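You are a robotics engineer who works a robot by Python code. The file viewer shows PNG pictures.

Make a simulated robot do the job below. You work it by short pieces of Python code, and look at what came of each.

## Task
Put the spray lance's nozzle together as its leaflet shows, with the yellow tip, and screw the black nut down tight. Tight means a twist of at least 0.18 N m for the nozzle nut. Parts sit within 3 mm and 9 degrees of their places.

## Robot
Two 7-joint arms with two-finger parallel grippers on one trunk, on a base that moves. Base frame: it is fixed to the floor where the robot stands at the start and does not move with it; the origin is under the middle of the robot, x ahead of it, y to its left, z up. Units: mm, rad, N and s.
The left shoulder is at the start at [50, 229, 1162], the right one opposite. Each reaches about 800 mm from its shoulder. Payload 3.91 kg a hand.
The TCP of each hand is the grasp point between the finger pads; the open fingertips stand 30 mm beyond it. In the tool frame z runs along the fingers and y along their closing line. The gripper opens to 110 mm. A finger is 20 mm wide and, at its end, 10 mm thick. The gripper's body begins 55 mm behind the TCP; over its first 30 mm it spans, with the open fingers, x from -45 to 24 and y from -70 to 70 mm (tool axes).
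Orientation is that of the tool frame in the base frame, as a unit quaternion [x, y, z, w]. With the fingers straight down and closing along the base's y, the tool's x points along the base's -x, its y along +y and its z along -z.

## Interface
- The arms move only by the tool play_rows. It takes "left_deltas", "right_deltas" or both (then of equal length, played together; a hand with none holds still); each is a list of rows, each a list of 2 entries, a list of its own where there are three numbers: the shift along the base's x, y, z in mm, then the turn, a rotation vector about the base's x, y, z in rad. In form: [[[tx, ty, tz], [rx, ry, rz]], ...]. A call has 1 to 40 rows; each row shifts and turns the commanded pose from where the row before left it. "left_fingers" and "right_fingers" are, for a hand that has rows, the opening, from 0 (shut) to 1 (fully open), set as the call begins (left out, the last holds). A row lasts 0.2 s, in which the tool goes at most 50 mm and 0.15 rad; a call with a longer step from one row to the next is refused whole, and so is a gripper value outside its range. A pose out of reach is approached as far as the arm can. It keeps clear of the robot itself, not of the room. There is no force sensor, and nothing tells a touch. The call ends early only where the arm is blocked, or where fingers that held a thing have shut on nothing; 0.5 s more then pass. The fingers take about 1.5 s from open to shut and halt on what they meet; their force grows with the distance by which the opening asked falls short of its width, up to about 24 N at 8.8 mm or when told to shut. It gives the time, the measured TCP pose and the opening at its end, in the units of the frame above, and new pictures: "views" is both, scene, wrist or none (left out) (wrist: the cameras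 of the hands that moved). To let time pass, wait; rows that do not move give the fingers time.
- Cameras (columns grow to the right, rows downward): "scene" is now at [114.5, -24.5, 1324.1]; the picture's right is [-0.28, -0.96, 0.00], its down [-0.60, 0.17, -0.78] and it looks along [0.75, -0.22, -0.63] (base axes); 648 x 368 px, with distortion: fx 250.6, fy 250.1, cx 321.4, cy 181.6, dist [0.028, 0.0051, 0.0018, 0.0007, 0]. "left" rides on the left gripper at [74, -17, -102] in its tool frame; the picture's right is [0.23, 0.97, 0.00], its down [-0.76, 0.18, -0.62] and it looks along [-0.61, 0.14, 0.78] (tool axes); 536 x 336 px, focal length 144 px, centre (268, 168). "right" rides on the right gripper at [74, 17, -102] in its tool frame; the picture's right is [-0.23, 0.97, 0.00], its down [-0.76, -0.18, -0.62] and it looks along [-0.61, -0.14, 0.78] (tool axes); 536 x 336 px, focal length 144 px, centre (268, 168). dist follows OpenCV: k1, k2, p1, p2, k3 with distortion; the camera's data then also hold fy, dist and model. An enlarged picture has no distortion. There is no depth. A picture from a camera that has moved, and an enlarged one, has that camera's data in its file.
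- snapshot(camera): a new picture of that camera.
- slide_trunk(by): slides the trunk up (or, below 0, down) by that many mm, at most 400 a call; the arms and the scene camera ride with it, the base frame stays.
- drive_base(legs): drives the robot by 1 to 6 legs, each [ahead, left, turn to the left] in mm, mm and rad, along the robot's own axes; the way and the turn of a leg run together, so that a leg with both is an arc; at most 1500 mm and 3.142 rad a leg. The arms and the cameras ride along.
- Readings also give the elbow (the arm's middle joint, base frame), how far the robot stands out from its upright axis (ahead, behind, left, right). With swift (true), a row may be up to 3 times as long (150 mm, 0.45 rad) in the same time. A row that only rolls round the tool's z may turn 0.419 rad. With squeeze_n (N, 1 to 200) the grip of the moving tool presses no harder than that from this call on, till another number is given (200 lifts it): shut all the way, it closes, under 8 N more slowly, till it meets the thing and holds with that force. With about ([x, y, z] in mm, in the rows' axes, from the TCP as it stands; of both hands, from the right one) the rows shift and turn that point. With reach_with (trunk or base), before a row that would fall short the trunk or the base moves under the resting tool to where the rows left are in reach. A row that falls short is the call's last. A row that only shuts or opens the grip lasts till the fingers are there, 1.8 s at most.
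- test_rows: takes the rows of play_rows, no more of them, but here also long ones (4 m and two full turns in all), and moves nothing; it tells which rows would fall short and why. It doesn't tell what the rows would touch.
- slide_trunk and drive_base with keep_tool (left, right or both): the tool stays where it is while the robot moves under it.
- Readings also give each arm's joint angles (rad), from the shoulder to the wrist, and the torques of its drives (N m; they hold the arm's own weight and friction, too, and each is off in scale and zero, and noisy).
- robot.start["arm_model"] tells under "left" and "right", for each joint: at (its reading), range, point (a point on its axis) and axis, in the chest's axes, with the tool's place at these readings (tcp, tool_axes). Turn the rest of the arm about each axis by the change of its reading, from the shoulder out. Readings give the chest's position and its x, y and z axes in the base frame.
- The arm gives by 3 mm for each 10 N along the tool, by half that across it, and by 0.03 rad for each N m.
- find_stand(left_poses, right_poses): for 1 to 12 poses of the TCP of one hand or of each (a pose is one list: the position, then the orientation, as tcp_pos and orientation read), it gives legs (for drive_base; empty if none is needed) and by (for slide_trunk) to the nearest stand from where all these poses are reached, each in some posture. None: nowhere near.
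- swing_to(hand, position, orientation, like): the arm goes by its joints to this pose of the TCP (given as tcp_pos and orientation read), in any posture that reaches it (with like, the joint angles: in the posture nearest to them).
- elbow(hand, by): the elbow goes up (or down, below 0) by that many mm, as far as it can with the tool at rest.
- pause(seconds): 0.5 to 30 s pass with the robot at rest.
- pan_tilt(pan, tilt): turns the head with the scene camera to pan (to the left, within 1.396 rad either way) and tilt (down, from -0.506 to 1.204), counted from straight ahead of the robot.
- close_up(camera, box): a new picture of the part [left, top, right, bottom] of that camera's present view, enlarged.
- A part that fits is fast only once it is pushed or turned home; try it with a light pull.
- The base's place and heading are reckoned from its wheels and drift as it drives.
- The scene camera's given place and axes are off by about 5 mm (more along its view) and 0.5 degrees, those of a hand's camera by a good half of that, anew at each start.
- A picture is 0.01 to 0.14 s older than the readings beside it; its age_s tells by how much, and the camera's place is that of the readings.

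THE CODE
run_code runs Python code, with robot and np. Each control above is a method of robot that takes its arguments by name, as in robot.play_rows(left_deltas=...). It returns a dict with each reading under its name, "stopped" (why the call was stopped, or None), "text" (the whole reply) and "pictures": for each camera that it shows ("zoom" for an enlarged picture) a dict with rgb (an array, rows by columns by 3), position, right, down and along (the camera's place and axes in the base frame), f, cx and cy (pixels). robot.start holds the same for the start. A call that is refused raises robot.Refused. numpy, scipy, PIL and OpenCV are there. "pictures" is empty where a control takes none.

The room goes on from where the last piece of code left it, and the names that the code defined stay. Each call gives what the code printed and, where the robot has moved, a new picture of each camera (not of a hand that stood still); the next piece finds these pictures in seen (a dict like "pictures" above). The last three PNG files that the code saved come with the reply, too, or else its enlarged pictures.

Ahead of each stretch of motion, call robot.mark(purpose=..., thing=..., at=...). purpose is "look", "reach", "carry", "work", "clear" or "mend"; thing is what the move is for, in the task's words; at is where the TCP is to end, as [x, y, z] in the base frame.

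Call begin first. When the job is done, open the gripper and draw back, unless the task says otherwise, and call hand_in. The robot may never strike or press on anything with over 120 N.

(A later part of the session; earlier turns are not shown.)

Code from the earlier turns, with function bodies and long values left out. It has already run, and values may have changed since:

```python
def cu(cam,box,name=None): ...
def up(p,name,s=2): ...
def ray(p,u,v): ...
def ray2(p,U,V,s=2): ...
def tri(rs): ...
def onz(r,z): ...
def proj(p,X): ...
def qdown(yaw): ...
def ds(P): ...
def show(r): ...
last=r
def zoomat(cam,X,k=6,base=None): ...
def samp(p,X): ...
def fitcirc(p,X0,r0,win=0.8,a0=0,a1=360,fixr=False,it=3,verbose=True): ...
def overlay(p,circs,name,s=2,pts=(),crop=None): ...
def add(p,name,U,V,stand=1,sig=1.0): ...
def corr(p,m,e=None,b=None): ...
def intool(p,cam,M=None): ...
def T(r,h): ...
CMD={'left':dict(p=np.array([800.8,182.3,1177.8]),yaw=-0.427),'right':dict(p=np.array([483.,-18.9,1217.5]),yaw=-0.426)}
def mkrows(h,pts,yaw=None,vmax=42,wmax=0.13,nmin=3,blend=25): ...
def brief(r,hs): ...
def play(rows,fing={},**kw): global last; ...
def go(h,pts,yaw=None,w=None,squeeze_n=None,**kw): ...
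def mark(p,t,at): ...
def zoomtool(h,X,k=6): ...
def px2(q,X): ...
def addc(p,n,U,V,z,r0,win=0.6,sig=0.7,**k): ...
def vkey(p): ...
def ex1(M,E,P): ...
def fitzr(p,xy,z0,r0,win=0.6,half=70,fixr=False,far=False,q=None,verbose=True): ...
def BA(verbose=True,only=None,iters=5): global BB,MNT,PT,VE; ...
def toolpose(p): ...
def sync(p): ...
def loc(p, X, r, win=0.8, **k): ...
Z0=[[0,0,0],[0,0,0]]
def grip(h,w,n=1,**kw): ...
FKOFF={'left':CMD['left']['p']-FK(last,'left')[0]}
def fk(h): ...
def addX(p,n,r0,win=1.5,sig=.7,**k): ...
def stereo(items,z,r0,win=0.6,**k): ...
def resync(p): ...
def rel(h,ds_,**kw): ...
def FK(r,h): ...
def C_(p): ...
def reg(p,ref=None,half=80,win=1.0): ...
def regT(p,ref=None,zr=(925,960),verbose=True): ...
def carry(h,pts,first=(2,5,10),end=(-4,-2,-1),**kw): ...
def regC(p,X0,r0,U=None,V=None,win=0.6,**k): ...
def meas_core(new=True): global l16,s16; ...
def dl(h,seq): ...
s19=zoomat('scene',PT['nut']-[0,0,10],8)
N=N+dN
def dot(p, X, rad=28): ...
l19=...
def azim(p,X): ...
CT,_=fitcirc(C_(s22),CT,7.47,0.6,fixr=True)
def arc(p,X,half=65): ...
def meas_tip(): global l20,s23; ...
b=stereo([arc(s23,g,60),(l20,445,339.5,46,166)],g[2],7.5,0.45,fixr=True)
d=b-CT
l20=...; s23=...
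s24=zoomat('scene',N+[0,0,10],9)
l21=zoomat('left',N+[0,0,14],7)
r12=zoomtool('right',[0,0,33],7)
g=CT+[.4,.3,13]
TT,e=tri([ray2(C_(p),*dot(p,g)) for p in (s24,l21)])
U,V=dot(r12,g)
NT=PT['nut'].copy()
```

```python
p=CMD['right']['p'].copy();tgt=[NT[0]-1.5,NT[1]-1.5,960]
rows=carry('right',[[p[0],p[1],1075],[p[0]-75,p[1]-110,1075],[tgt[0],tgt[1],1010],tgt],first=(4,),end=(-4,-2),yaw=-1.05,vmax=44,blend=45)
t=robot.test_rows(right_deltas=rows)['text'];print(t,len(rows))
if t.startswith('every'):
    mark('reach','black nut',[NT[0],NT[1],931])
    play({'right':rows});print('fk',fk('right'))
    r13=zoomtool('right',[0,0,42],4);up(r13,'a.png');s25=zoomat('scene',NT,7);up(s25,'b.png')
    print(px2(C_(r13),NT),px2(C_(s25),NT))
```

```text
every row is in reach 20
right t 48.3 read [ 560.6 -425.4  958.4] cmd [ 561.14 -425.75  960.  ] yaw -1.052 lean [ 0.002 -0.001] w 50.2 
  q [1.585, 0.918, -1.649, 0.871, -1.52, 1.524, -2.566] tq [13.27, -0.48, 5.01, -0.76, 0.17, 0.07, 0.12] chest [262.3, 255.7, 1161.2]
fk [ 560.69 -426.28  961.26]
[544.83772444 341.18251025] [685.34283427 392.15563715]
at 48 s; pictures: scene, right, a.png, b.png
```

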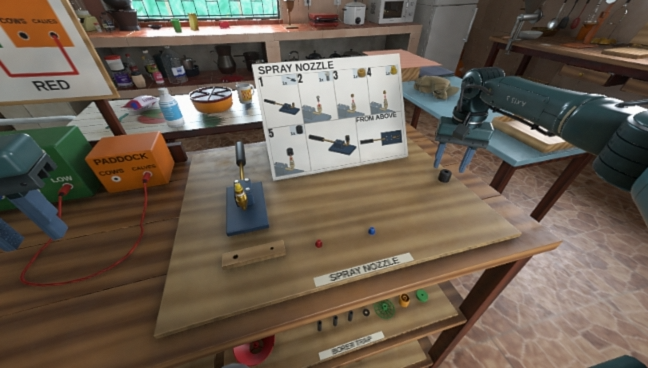

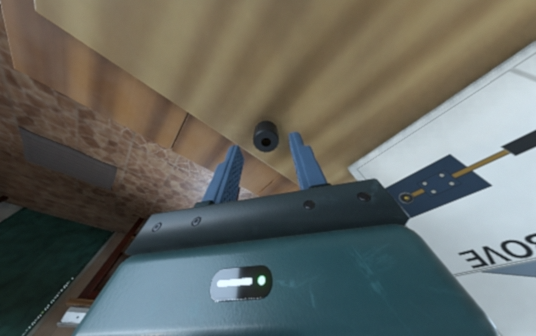

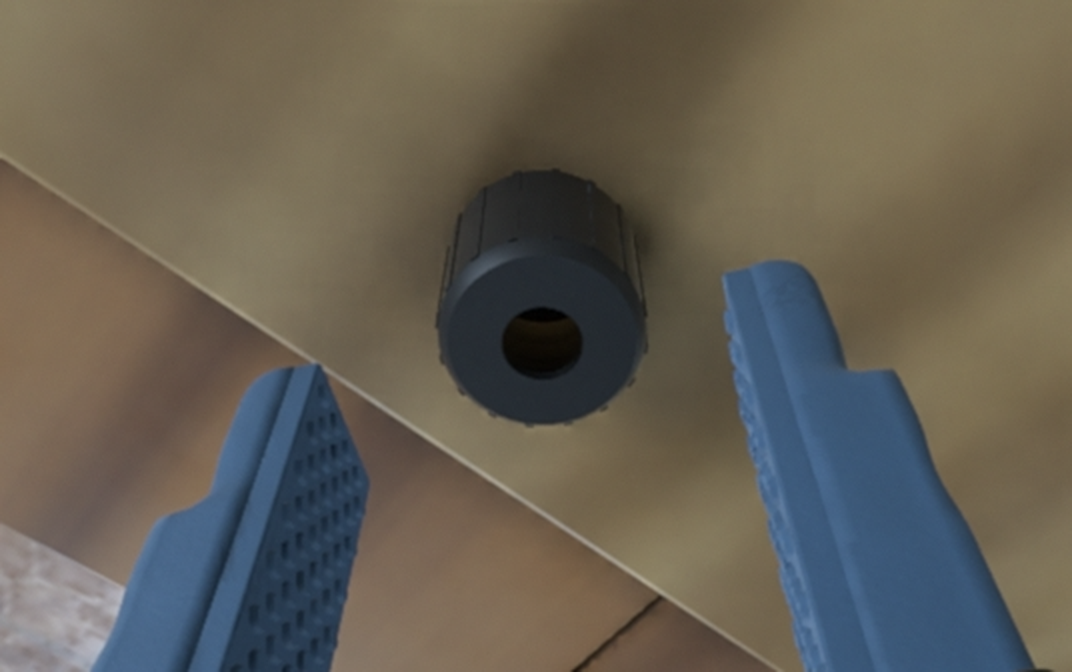

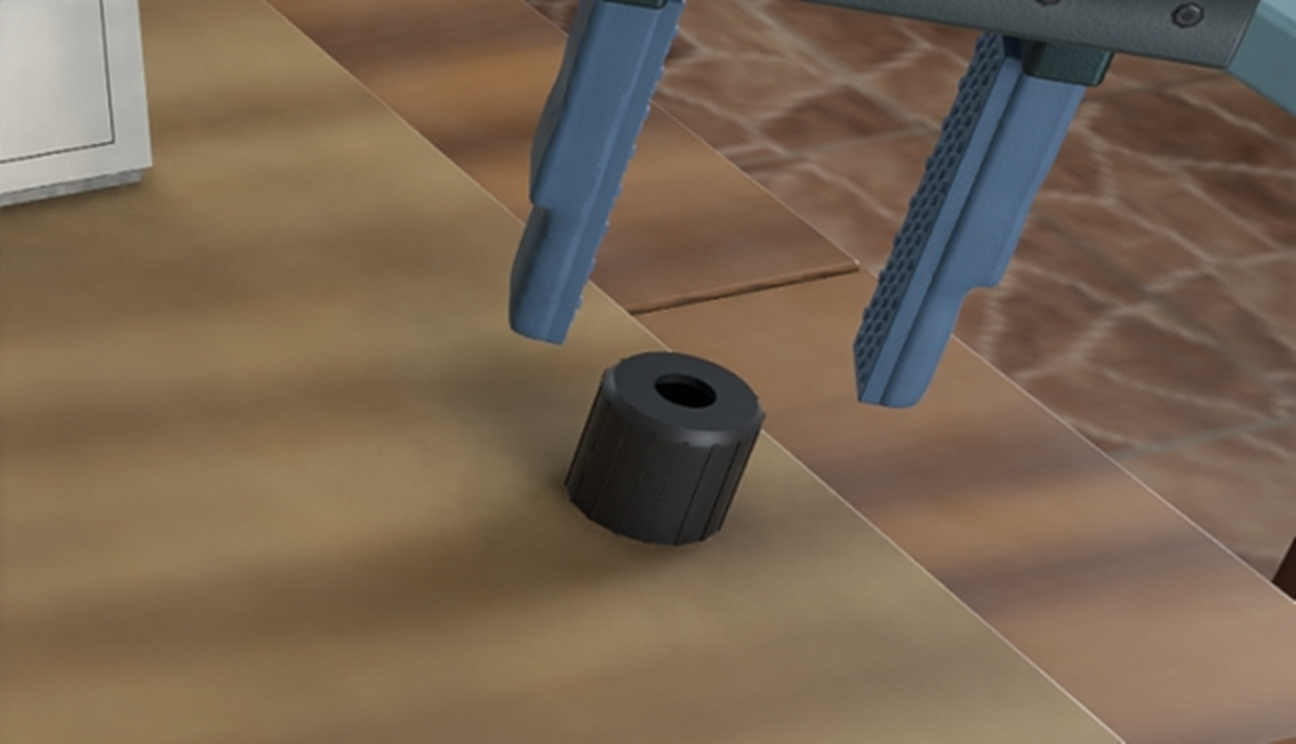

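```python
regC(r13,NT,5.55,542,343);o,Rw=resync(r13);print('in tool',Rw.T@(NT-o));fitcirc(C_(r13),NT,12.95,.4);fitcirc(C_(r13),NT-[0,0,26],14.5,.5,a0=40,a1=170)
d=NT-o;h=o[2]-931
rel('right',[[d[0]*.4,d[1]*.4,-h*.14],[d[0]*.4,d[1]*.4,-h*.3],[0,0,-h*.3],[0,0,-h*.18],[0,0,-h*.08]])
r14=zoomtool('right',[0,0,20],5);regC(r14,NT,5.55,win=1.8);o,Rw=toolpose(r14);print('in tool',Rw.T@(NT-o));fitcirc(C_(r14),NT,12.95,.4)
overlay(C_(r14),[(NT,5.55),(NT-[0,0,26],14.5)],'a.png');
```

```text
circ [ 562.38 -424.74  920.22] r 5.55 mad 0.060 px2 [542.  343.9]
 shift [0.26 0.5  0.  ]
sync [ 0.85  0.69 -1.19] lean [ 0.0026 -0.0007]
in tool [ 0.45752328  0.89684493 38.59185086]
 circ [ 562.64 -424.28  920.22] r 12.86 mad 0.040 px2 [542.  344.1]
 circ [ 562.71 -424.52  894.22] r 14.65 mad 0.067 px2 [542.7 263.9]
right t 49.5 read [ 562.3 -425.1  933.3] cmd [ 562.51 -424.41  931.  ] yaw -1.052 lean [ 0.002 -0.001] w 50.2 
  q [1.534, 0.906, -1.648, 0.85, -1.517, 1.473, -2.573] tq [12.8, -0.53, 4.69, -0.74, 0.22, -0.03, 0.09] chest [262.3, 255.7, 1161.2]
fk [ 563.36 -426.02  933.69]
 circ [ 561.54 -423.27  920.22] r 5.55 mad 0.056 px2 [526.5 362.3]
 shift [ 1.1  -0.98  0.  ]
in tool [ 1.780072   -0.44607242 12.75536689]
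 circ [ 562.64 -424.23  920.22] r 12.76 mad 0.039 px2 [526.5 362.2]
at 50 s; pictures: scene, right, a.png
```

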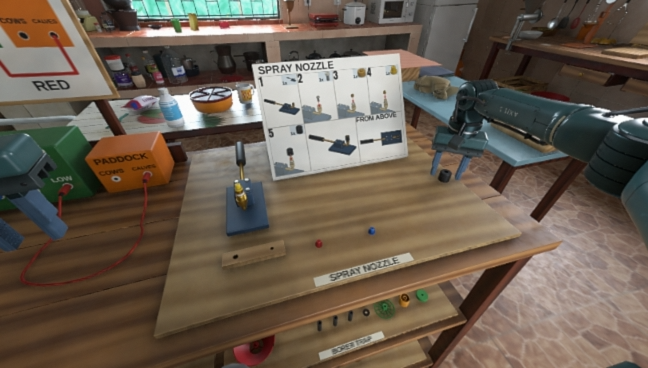

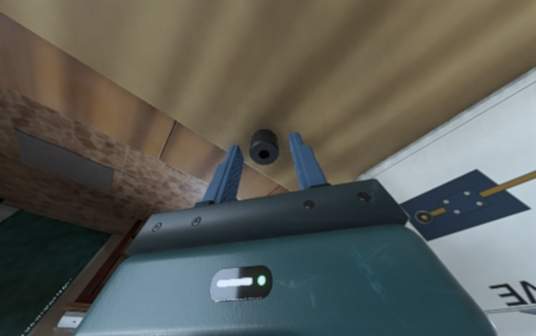

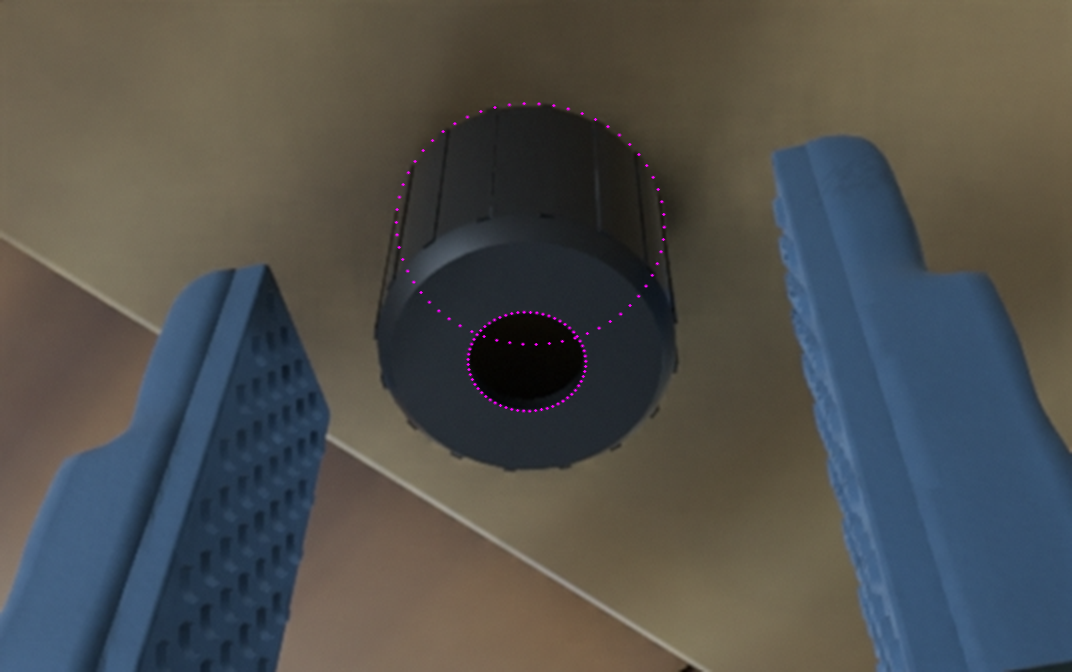

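```python
e=Rw@[0.9,-0.3,2.0]
rel('right',[e*.55,e*.45])
def nut_in_tool(z=11):
    global r15
    r15=zoomtool('right',[0,0,20],5);o,Rw=toolpose(r15);q=C_(r15)
    X,_=fitcirc(q,o+Rw@[0.3,0,z],5.55,1.8,fixr=True,verbose=False);X,r=fitcirc(q,X,12.85,.4)
    Y=q['position']+(X-q['position'])*12.87/r
    print('in tool by size',(Rw.T@(Y-o)).round(2));return o,Rw,X,q
o,Rw,X,q=nut_in_tool();d=Rw.T@(onz((q['position'],X-q['position']),NT[2])-o);print('by height',d)
if np.hypot(*d[:2])<1.5:
    grip('right',0,squeeze_n=20);o,Rw,X,q=nut_in_tool();print('by height',Rw.T@(onz((q['position'],X-q['position']),NT[2])-o))
up(r15,'a.png');s26=zoomat('scene',NT,7);up(s26,'b.png')
```

```text
right t 50.4 read [ 559.2 -424.5  931.4] cmd [ 561.81 -423.78  929.  ] yaw -1.052 lean [ 0.002 -0.001] w 50.2 
  q [1.529, 0.916, -1.649, 0.871, -1.518, 1.468, -2.564] tq [12.53, 0.07, 4.83, -1.21, 0.29, 0.0, 0.01] chest [262.3, 255.7, 1161.2]
fk [ 561.55 -423.89  930.68]
 circ [ 561.7  -425.09  921.61] r 12.83 mad 0.060 px2 [540.1 394.8]
in tool by size [-1.18  0.16 11.35]
by height [-1.86902955 -0.02657653 12.39521547]
at 50 s; pictures: scene, a.png, b.png
```

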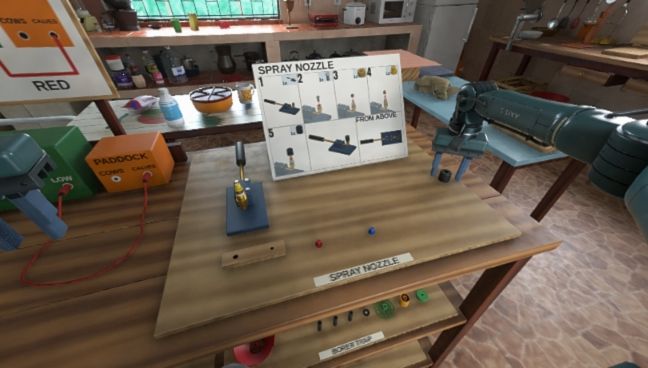

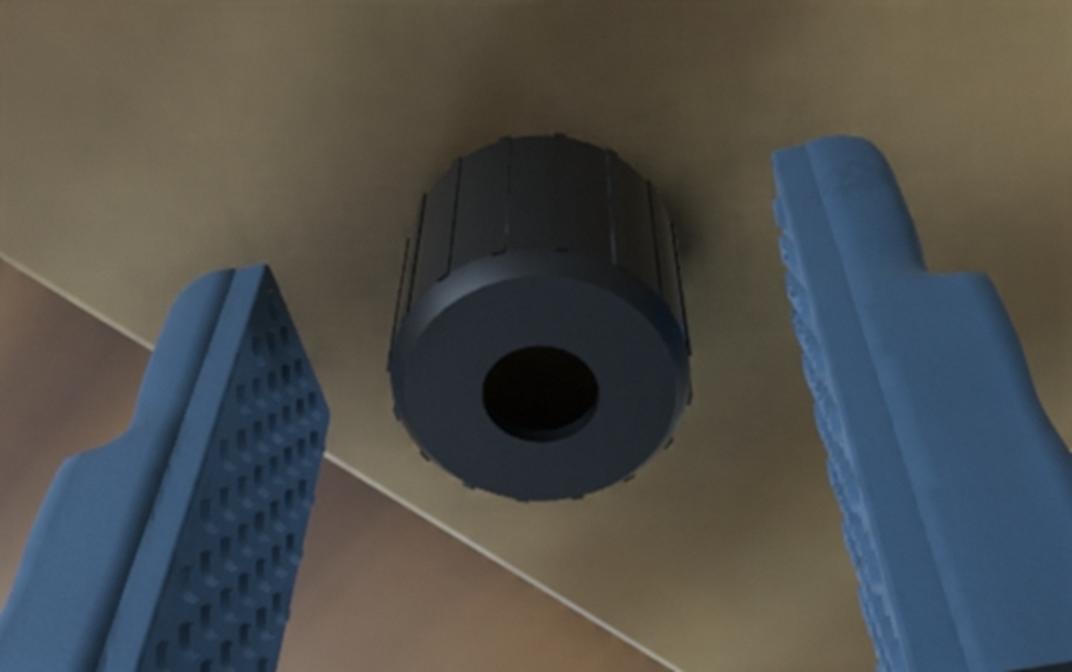

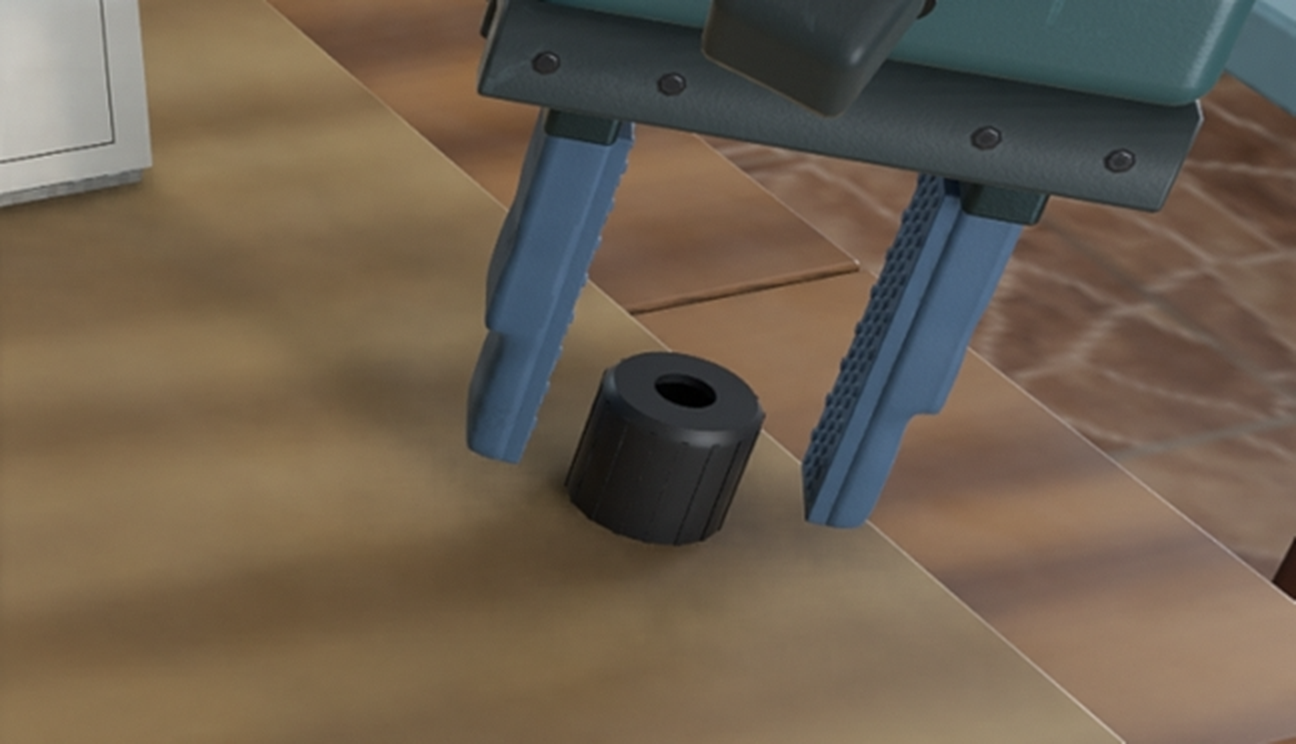

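```python
e=Rw@[-0.8,0,0]
play({'right':[[[e[0],e[1],0],[0,0,0]]]+[Z0]*2},{'right':0},squeeze_n=20);print('fk',fk('right'))
o,Rw,X,q=nut_in_tool();print('by height',Rw.T@(onz((q['position'],X-q['position']),NT[2])-o))
up(r15,'a.png');s26=zoomat('scene',NT,7);up(s26,'b.png')
s27=zoomat('scene',N+[0,0,10],8);regT(s27);up(s27,'c.png')
p=CMD['right']['p'].copy();tgt=[N[0]+1.5,N[1]+2,1053]
for yw in (0.25,0.15,0.05):
    rows=carry('right',[[p[0]+3,p[1]+15,1030],[tgt[0]-70,tgt[1]-110,1085],[tgt[0],tgt[1],1085],tgt],first=(3,9),end=(-5,-3,-1.5,-.5),yaw=yw,vmax=44,blend=50)
    print(yw,robot.test_rows(right_deltas=rows)['text'],len(rows))
```

```text
right t 51.7 read [ 560.1 -425.1  931.5] cmd [ 562.2  -424.47  929.  ] yaw -1.052 lean [ 0.002 -0.001] w 28.3 
  q [1.529, 0.915, -1.648, 0.866, -1.518, 1.468, -2.566] tq [12.97, 0.11, 4.93, -1.19, 0.22, 0.05, 0.03] chest [262.2, 255.7, 1161.2]
fk [ 561.45 -424.9   930.99]
 circ [ 562.13 -424.84  920.56] r 12.82 mad 0.041 px2 [538.7 389.8]
in tool by size [-0.64  0.15 11.42]
by height [-0.59096444  0.15888015 11.3458658 ]
 shift [-0.08  0.05 -0.  ]
0.25 every row is in reach 23
0.15 every row is in reach 23
0.05 every row is in reach 23
at 52 s; pictures: scene, right, a.png, b.png, c.png
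```

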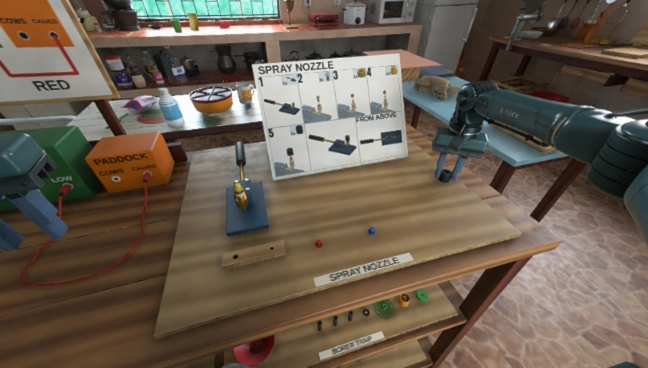

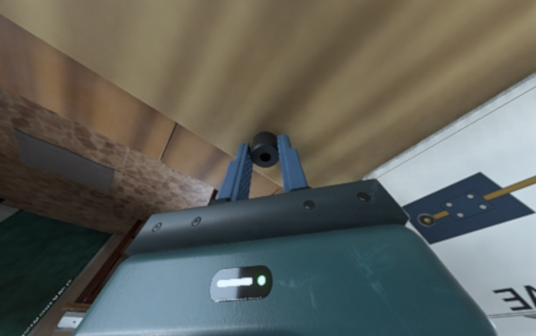

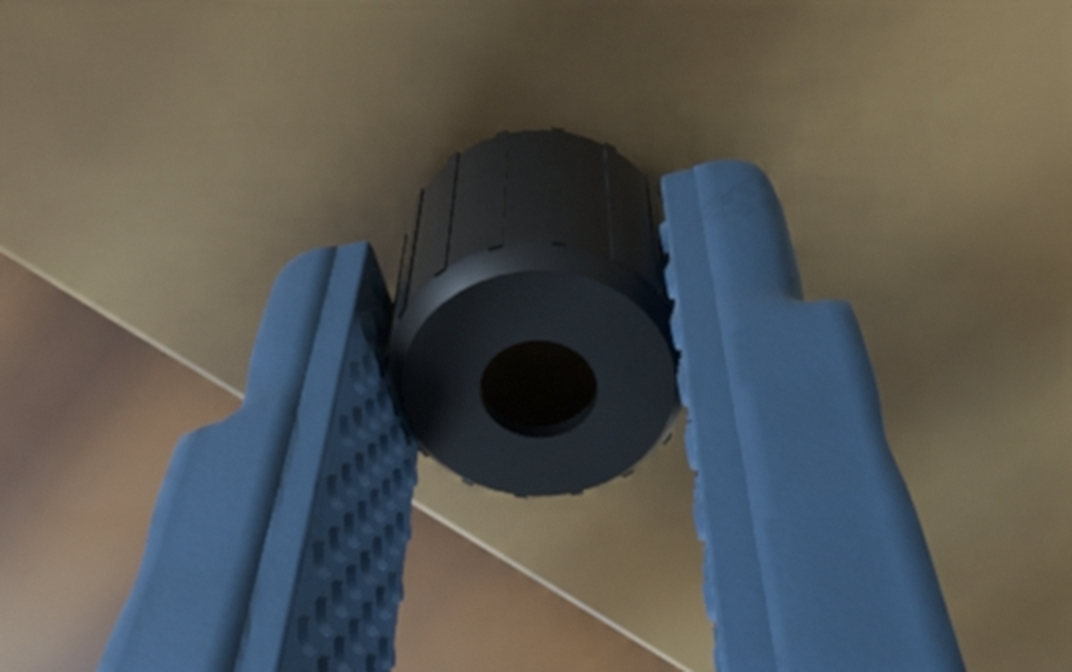

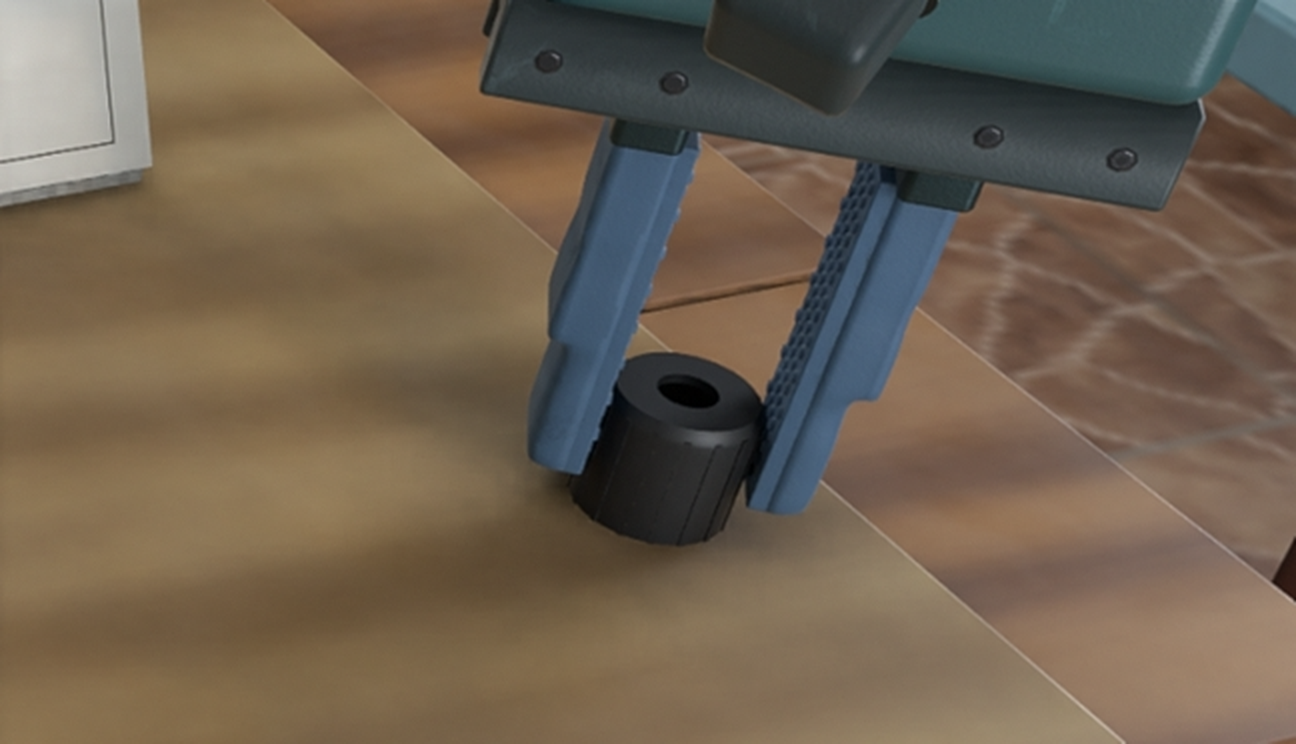

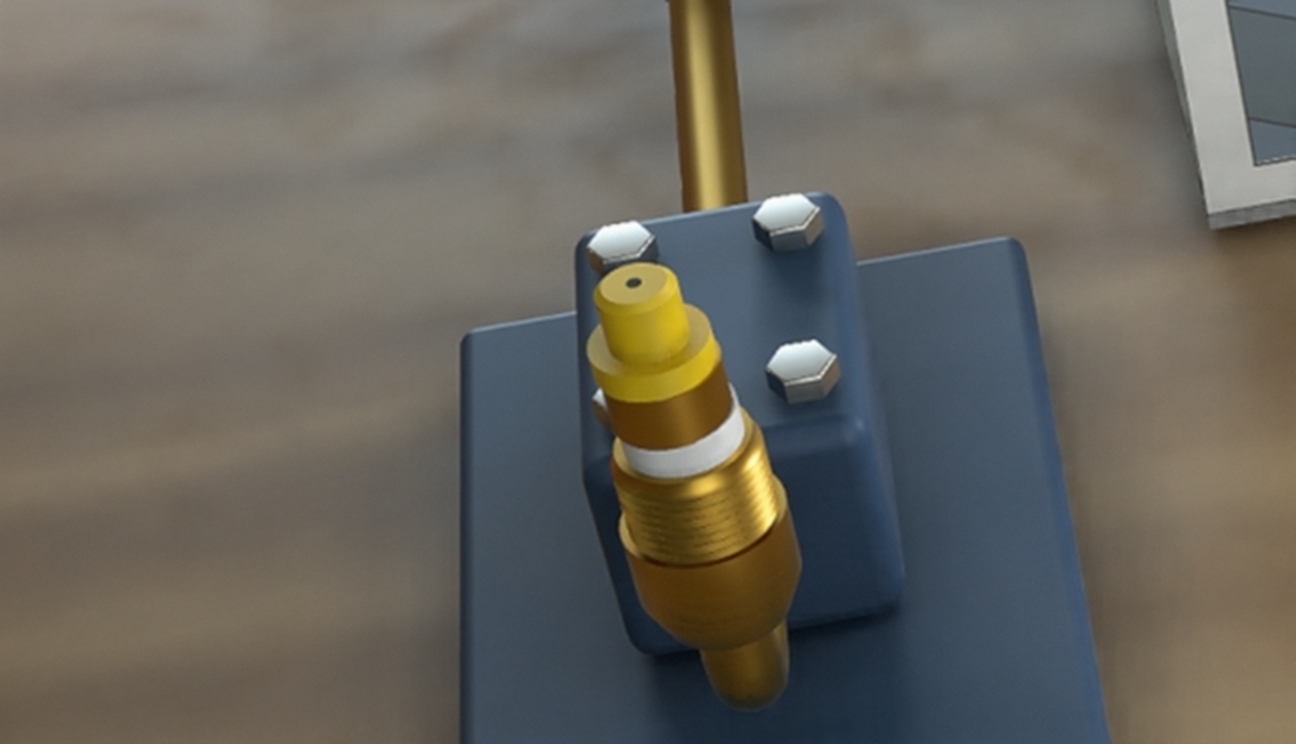

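```python
NIT=np.array([-0.62,0.15,11.4])
p=CMD['right']['p'].copy();tgt=[N[0]+0.8,N[1]+1.5,1051]
rows=carry('right',[[p[0]+3,p[1]+15,1030],[tgt[0]-70,tgt[1]-110,1085],[tgt[0],tgt[1],1085],tgt],first=(3,9),end=(-5,-3,-1.5,-.5),yaw=0.25,vmax=44,blend=50)
mark('carry','black nut',[N[0],N[1],1019])
play({'right':rows});print('fk',fk('right'));print(last['text'])
def meas_nut(g=None,win=1.5,new=True):
    global s28,l22
    if new:
        s28=zoomat('scene',N+[0,0,18],6);l22=zoomat('left',N+[0,0,22],4.5)
        regT(s28,zr=(925,955));regT(l22,l19,(942,962))
    if g is None:
        o,Rw=FK(last,'right');g=fk('right')+Rw@(NIT+[0,0,26])
    b=stereo([arc(s28,g,75),arc(l22,g,75)],g[2],14.55,win,fixr=True);print('nut foot-N',(b-N).round(2))
    cs=[(b,14.55),(b+[0,0,26],5.55)]
    overlay(C_(s28),cs,'a.png');overlay(C_(l22),cs,'b.png');return b
b=meas_nut()
r16=zoomtool('right',[0,0,35],5);up(r16,'c.png');print(toolpose(r16))
```

```text
right t 56.6 read [ 761.2   64.  1052.6] cmd [ 762.08   65.8  1051.  ] yaw 0.253 lean [0.004 0.001] w 28.3 
  q [1.742, 0.005, -1.578, 1.004, -1.424, 1.653, -2.815] tq [14.99, 0.72, 5.57, -1.68, 0.25, 0.06, 0.05] chest [263.0, 256.5, 1161.9]
fk [ 762.46   64.68 1051.65]
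time: 56.6
left_tcp_pos: [757.5, 326.7, 1085.1]
left_orientation: [0.149, 0.989, 0.0, 0.0]
left_gripper_width: 31.9
left_joint angles: [1.88, 1.026, -1.588, 1.89, 1.805, -1.752, 1.012]
left_joint torques: [11.09, -0.88, 5.08, -0.08, 0.0, 0.07, -0.15]
left_elbow: [664.6, 604.8, 1214.1]
right_tcp_pos: [761.2, 64.0, 1052.6]
right_orientation: [-0.126, 0.992, 0.0, 0.002]
right_gripper_width: 28.3
right_joint angles: [1.742, 0.005, -1.578, 1.004, -1.424, 1.653, -2.815]
right_joint torques: [14.99, 0.72, 5.57, -1.68, 0.25, 0.06, 0.05]
right_elbow: [499.1, -80.8, 1216.5]
right joints allow a turn about the tool's z of: [5.934, -0.175]
trunk travel left (down, up): [-382.0, 121.0]
robot x, y, heading: [261.6, 257.1, -0.424]
stands out: [587.0, 295.0, 546.0, 295.0]
chest position: [263.0, 256.5, 1161.9]
chest axes: [[0.9106, -0.4132, 0.0], [0.4132, 0.9106, 0.0001], [0.0, -0.0001, 1.0]]
head pan, tilt: [-0.279, 0.675]
 shift [ 0.19 -0.12 -0.  ]
 shift [-1.05  0.65 -0.  ]
 circ [ 763.42   64.23 1014.25] r 14.55 mad 0.067 px2 [638.1 305.5]
 circ [ 762.41   62.71 1014.25] r 14.55 mad 0.064 px2 [401.7 375.9]
=> [ 761.83   64.7  1015.48] [0.01, 0.01]
nut foot-N [ 0.54  0.4  33.01]
(array([ 761.99278064,   65.65643206, 1052.26056772]), array([[-0.9685617 , -0.24874938,  0.00346103],
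       [-0.24875371,  0.96856638, -0.00087604],
       [-0.00313432, -0.00170944, -0.99999363]]))
at 57 s; pictures: scene, right, a.png, b.png, c.png
```

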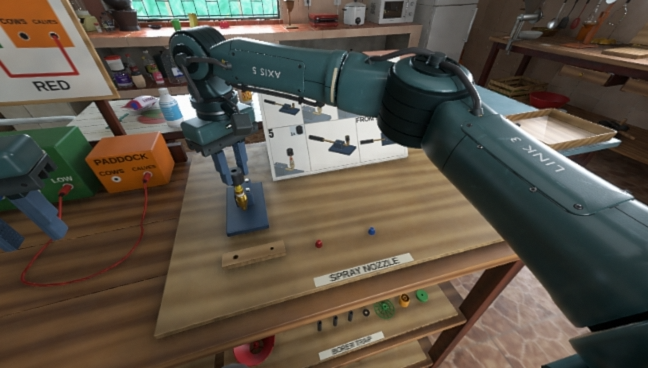

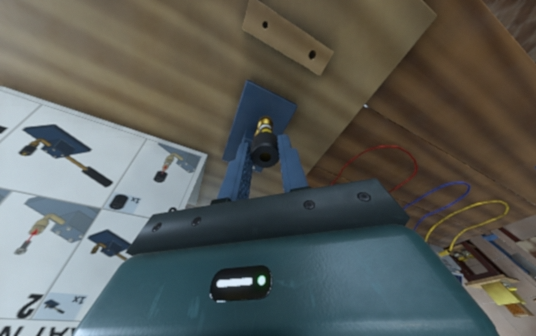

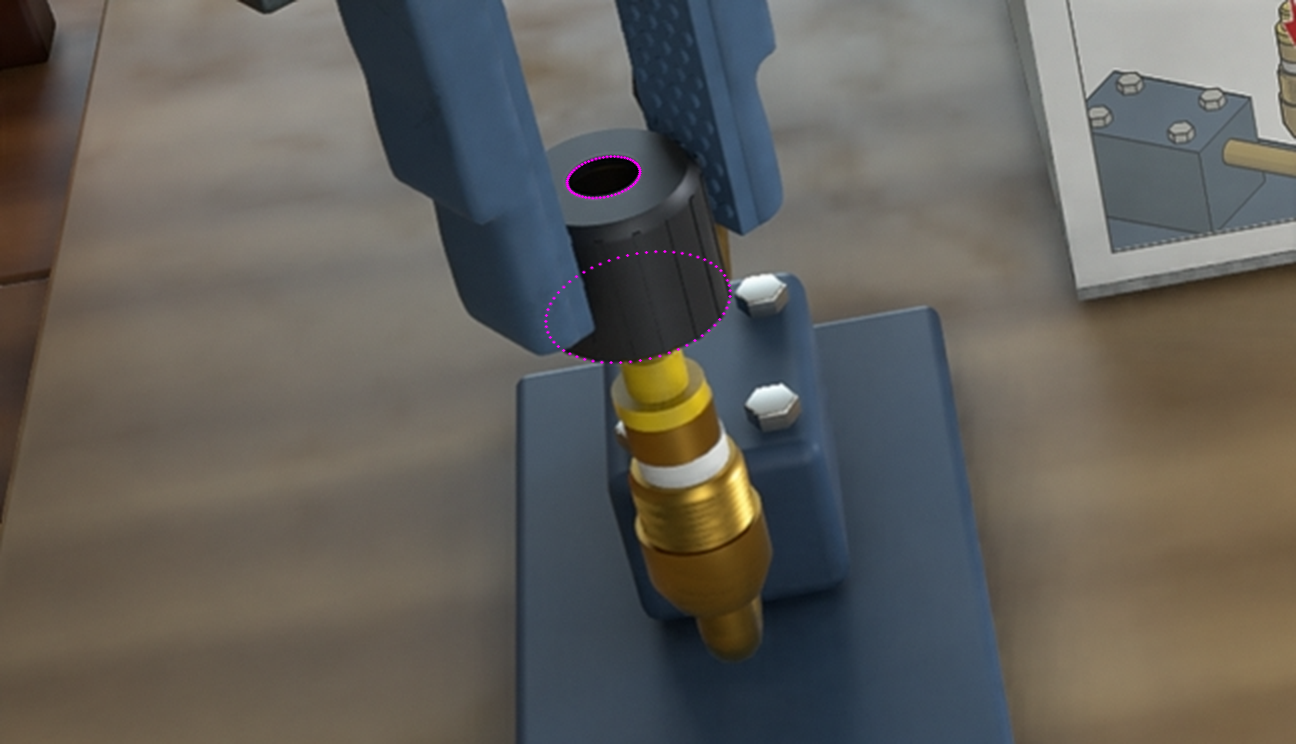

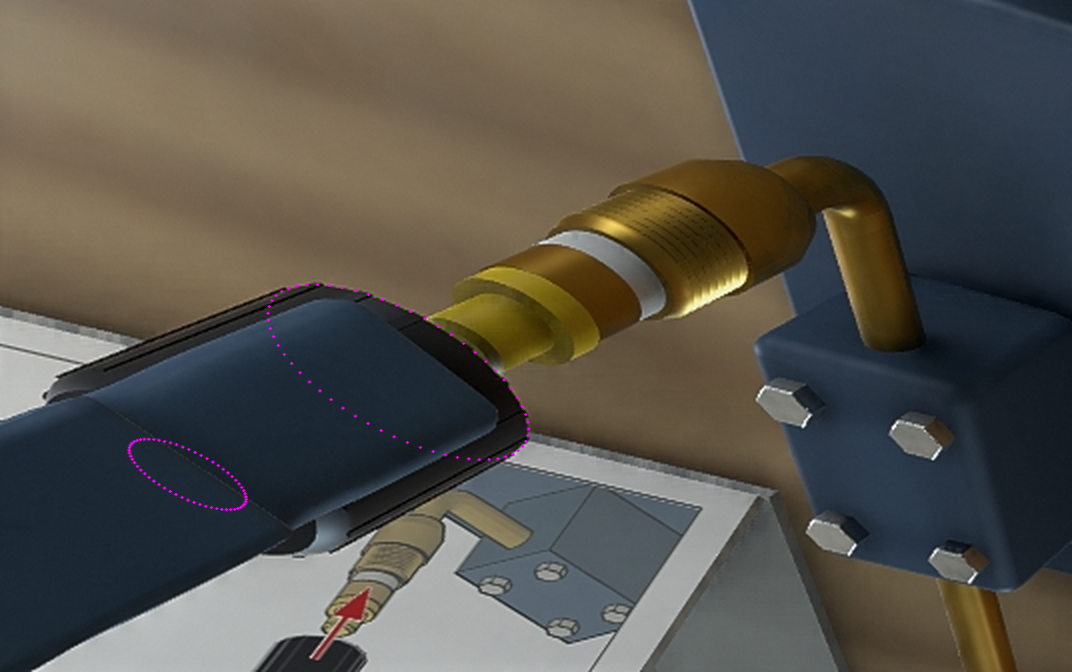

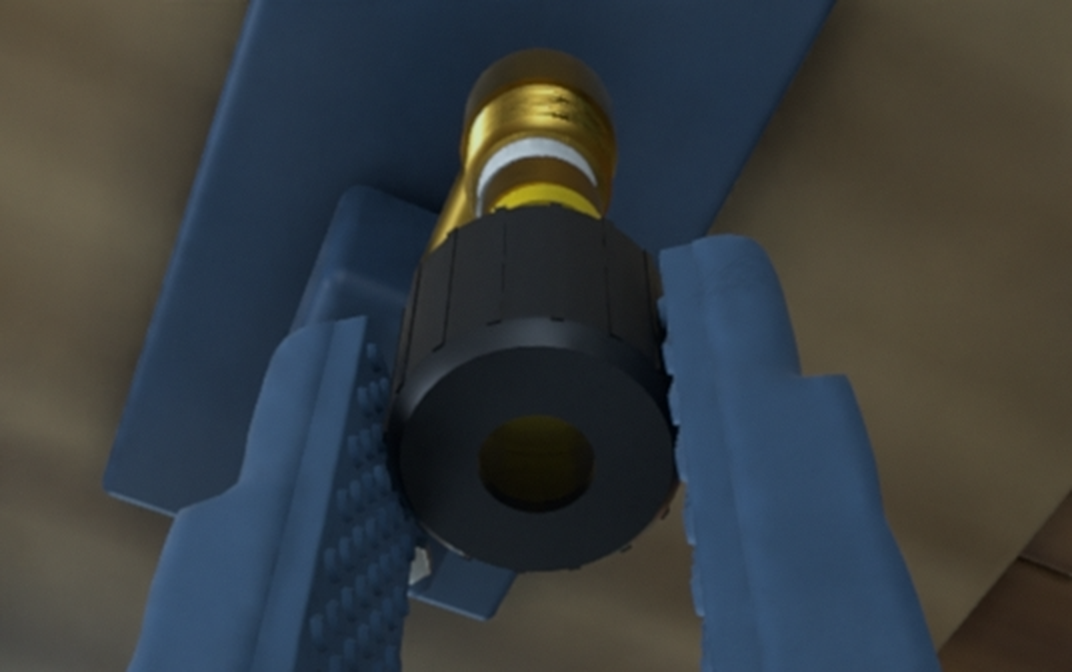

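```python
def sync_nut(b):
    o,Rw=FK(last,'right');t=b-Rw@(NIT+[0,0,26]);FKOFF['right']=t-o;print('tcp',t.round(2),'tcp-cmd',(t-CMD['right']['p']).round(2));return t
sync_nut(b)
rel('right',[[-.1,0,-2.5],[-.1,0,-5],[-.1,0,-6],[0,0,-6],[0,0,-4.5],[0,0,-2],[0,0,-1]])
b=meas_nut();sync_nut(b)
```

```text
tcp [ 761.11   64.35 1052.88] tcp-cmd [-0.98 -1.44  1.88]
right t 58.3 read [ 761.    64.8 1026.1] cmd [ 761.78   65.8  1024.  ] yaw 0.253 lean [0.004 0.001] w 28.3 
  q [1.698, 0.014, -1.6, 1.03, -1.449, 1.611, -2.803] tq [14.24, -0.76, 5.24, -1.92, 0.22, -0.06, 0.05] chest [263.0, 256.5, 1161.9]
fk [ 760.71   64.25 1025.22]
 shift [ 0.18 -0.13 -0.  ]
 shift [-1.05  0.61 -0.  ]
 circ [762.69  64.35 987.82] r 14.55 mad 0.107 px2 [672.4 430.1]
 circ [761.92  63.54 987.82] r 14.55 mad 0.055 px2 [578.3 292.7]
=> [761.6   64.68 988.68] [0.03, 0.03]
nut foot-N [0.32 0.38 6.21]
tcp [ 760.95   64.38 1026.08] tcp-cmd [-0.83 -1.41  2.08]
at 58 s; pictures: scene, right, a.png, b.png
```

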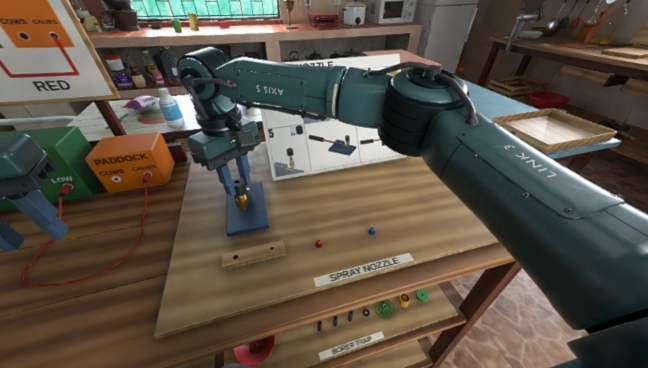

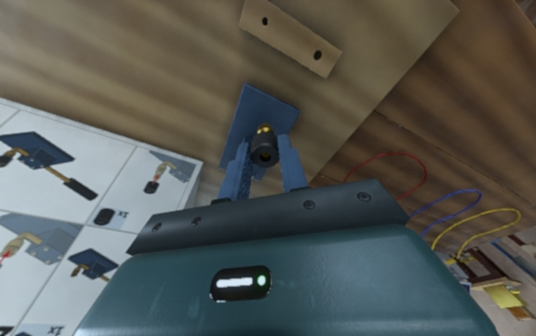

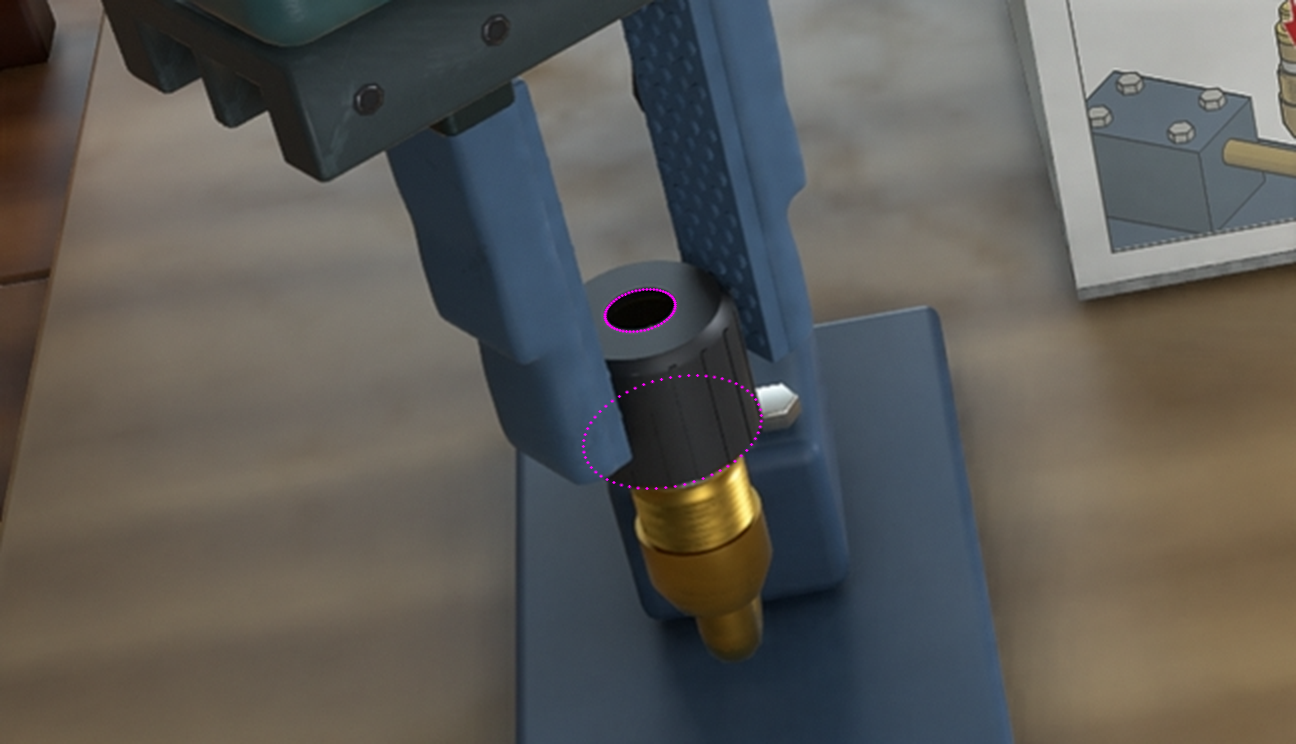

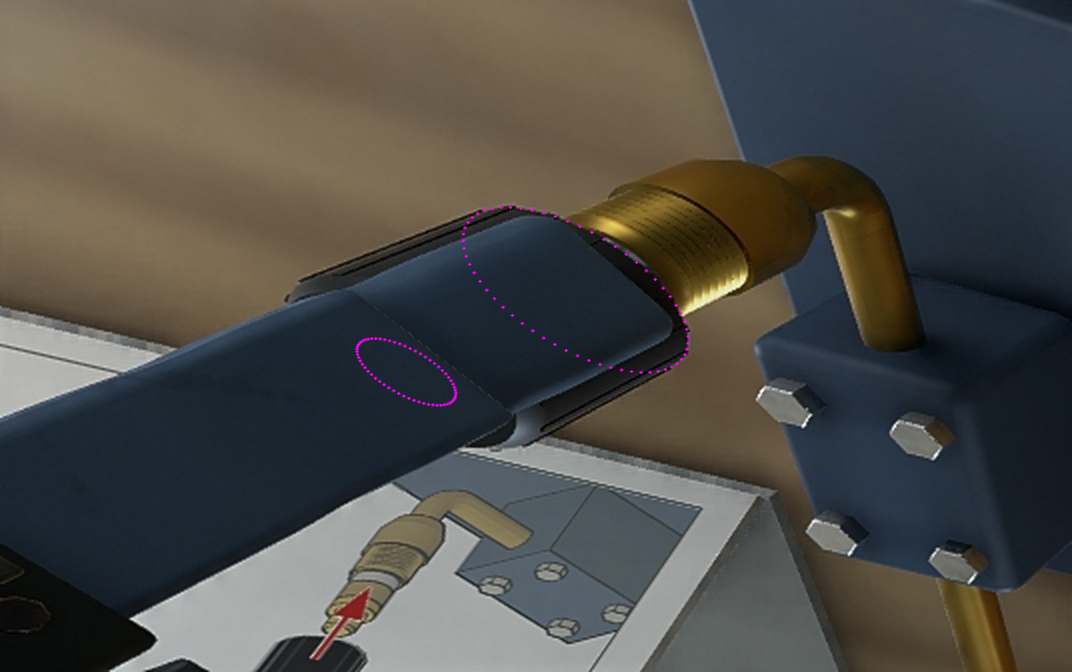

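```python
rel('right',[[-.1,-.05,-1.3],[-.05,0,-1.7],[0,0,-1.5],[0,0,-1.3],[0,0,-1.2],[0,0,-1.0],[0,0,-.5]])
b=meas_nut();sync_nut(b)
r17=zoomtool('right',[0,0,25],5);up(r17,'c.png')
```

```text
right t 59.8 read [ 760.9   64.9 1019. ] cmd [ 761.63   65.75 1015.5 ] yaw 0.251 lean [0.006 0.001] w 28.3 
  q [1.688, 0.019, -1.606, 1.042, -1.457, 1.597, -2.796] tq [12.03, -1.13, 4.37, -0.82, 0.82, 0.21, 0.06] chest [262.9, 256.4, 1162.0]
fk [ 760.66   64.29 1019.4 ]
 shift [-0.2  -0.09 -0.  ]
 shift [-1.06  0.34 -0.  ]
 circ [761.19  64.37 982.  ] r 14.55 mad 0.151 px2 [681.8 460.5]
 circ [761.13  64.47 982.  ] r 14.55 mad 0.085 px2 [615.5 272. ]
=> [761.16  64.39 981.98] [0.04, 0.04]
nut foot-N [-0.12  0.09 -0.49]
tcp [ 760.38   64.12 1019.38] tcp-cmd [-1.26 -1.63  3.88]
at 60 s; pictures: scene, right, a.png, b.png, c.png
```

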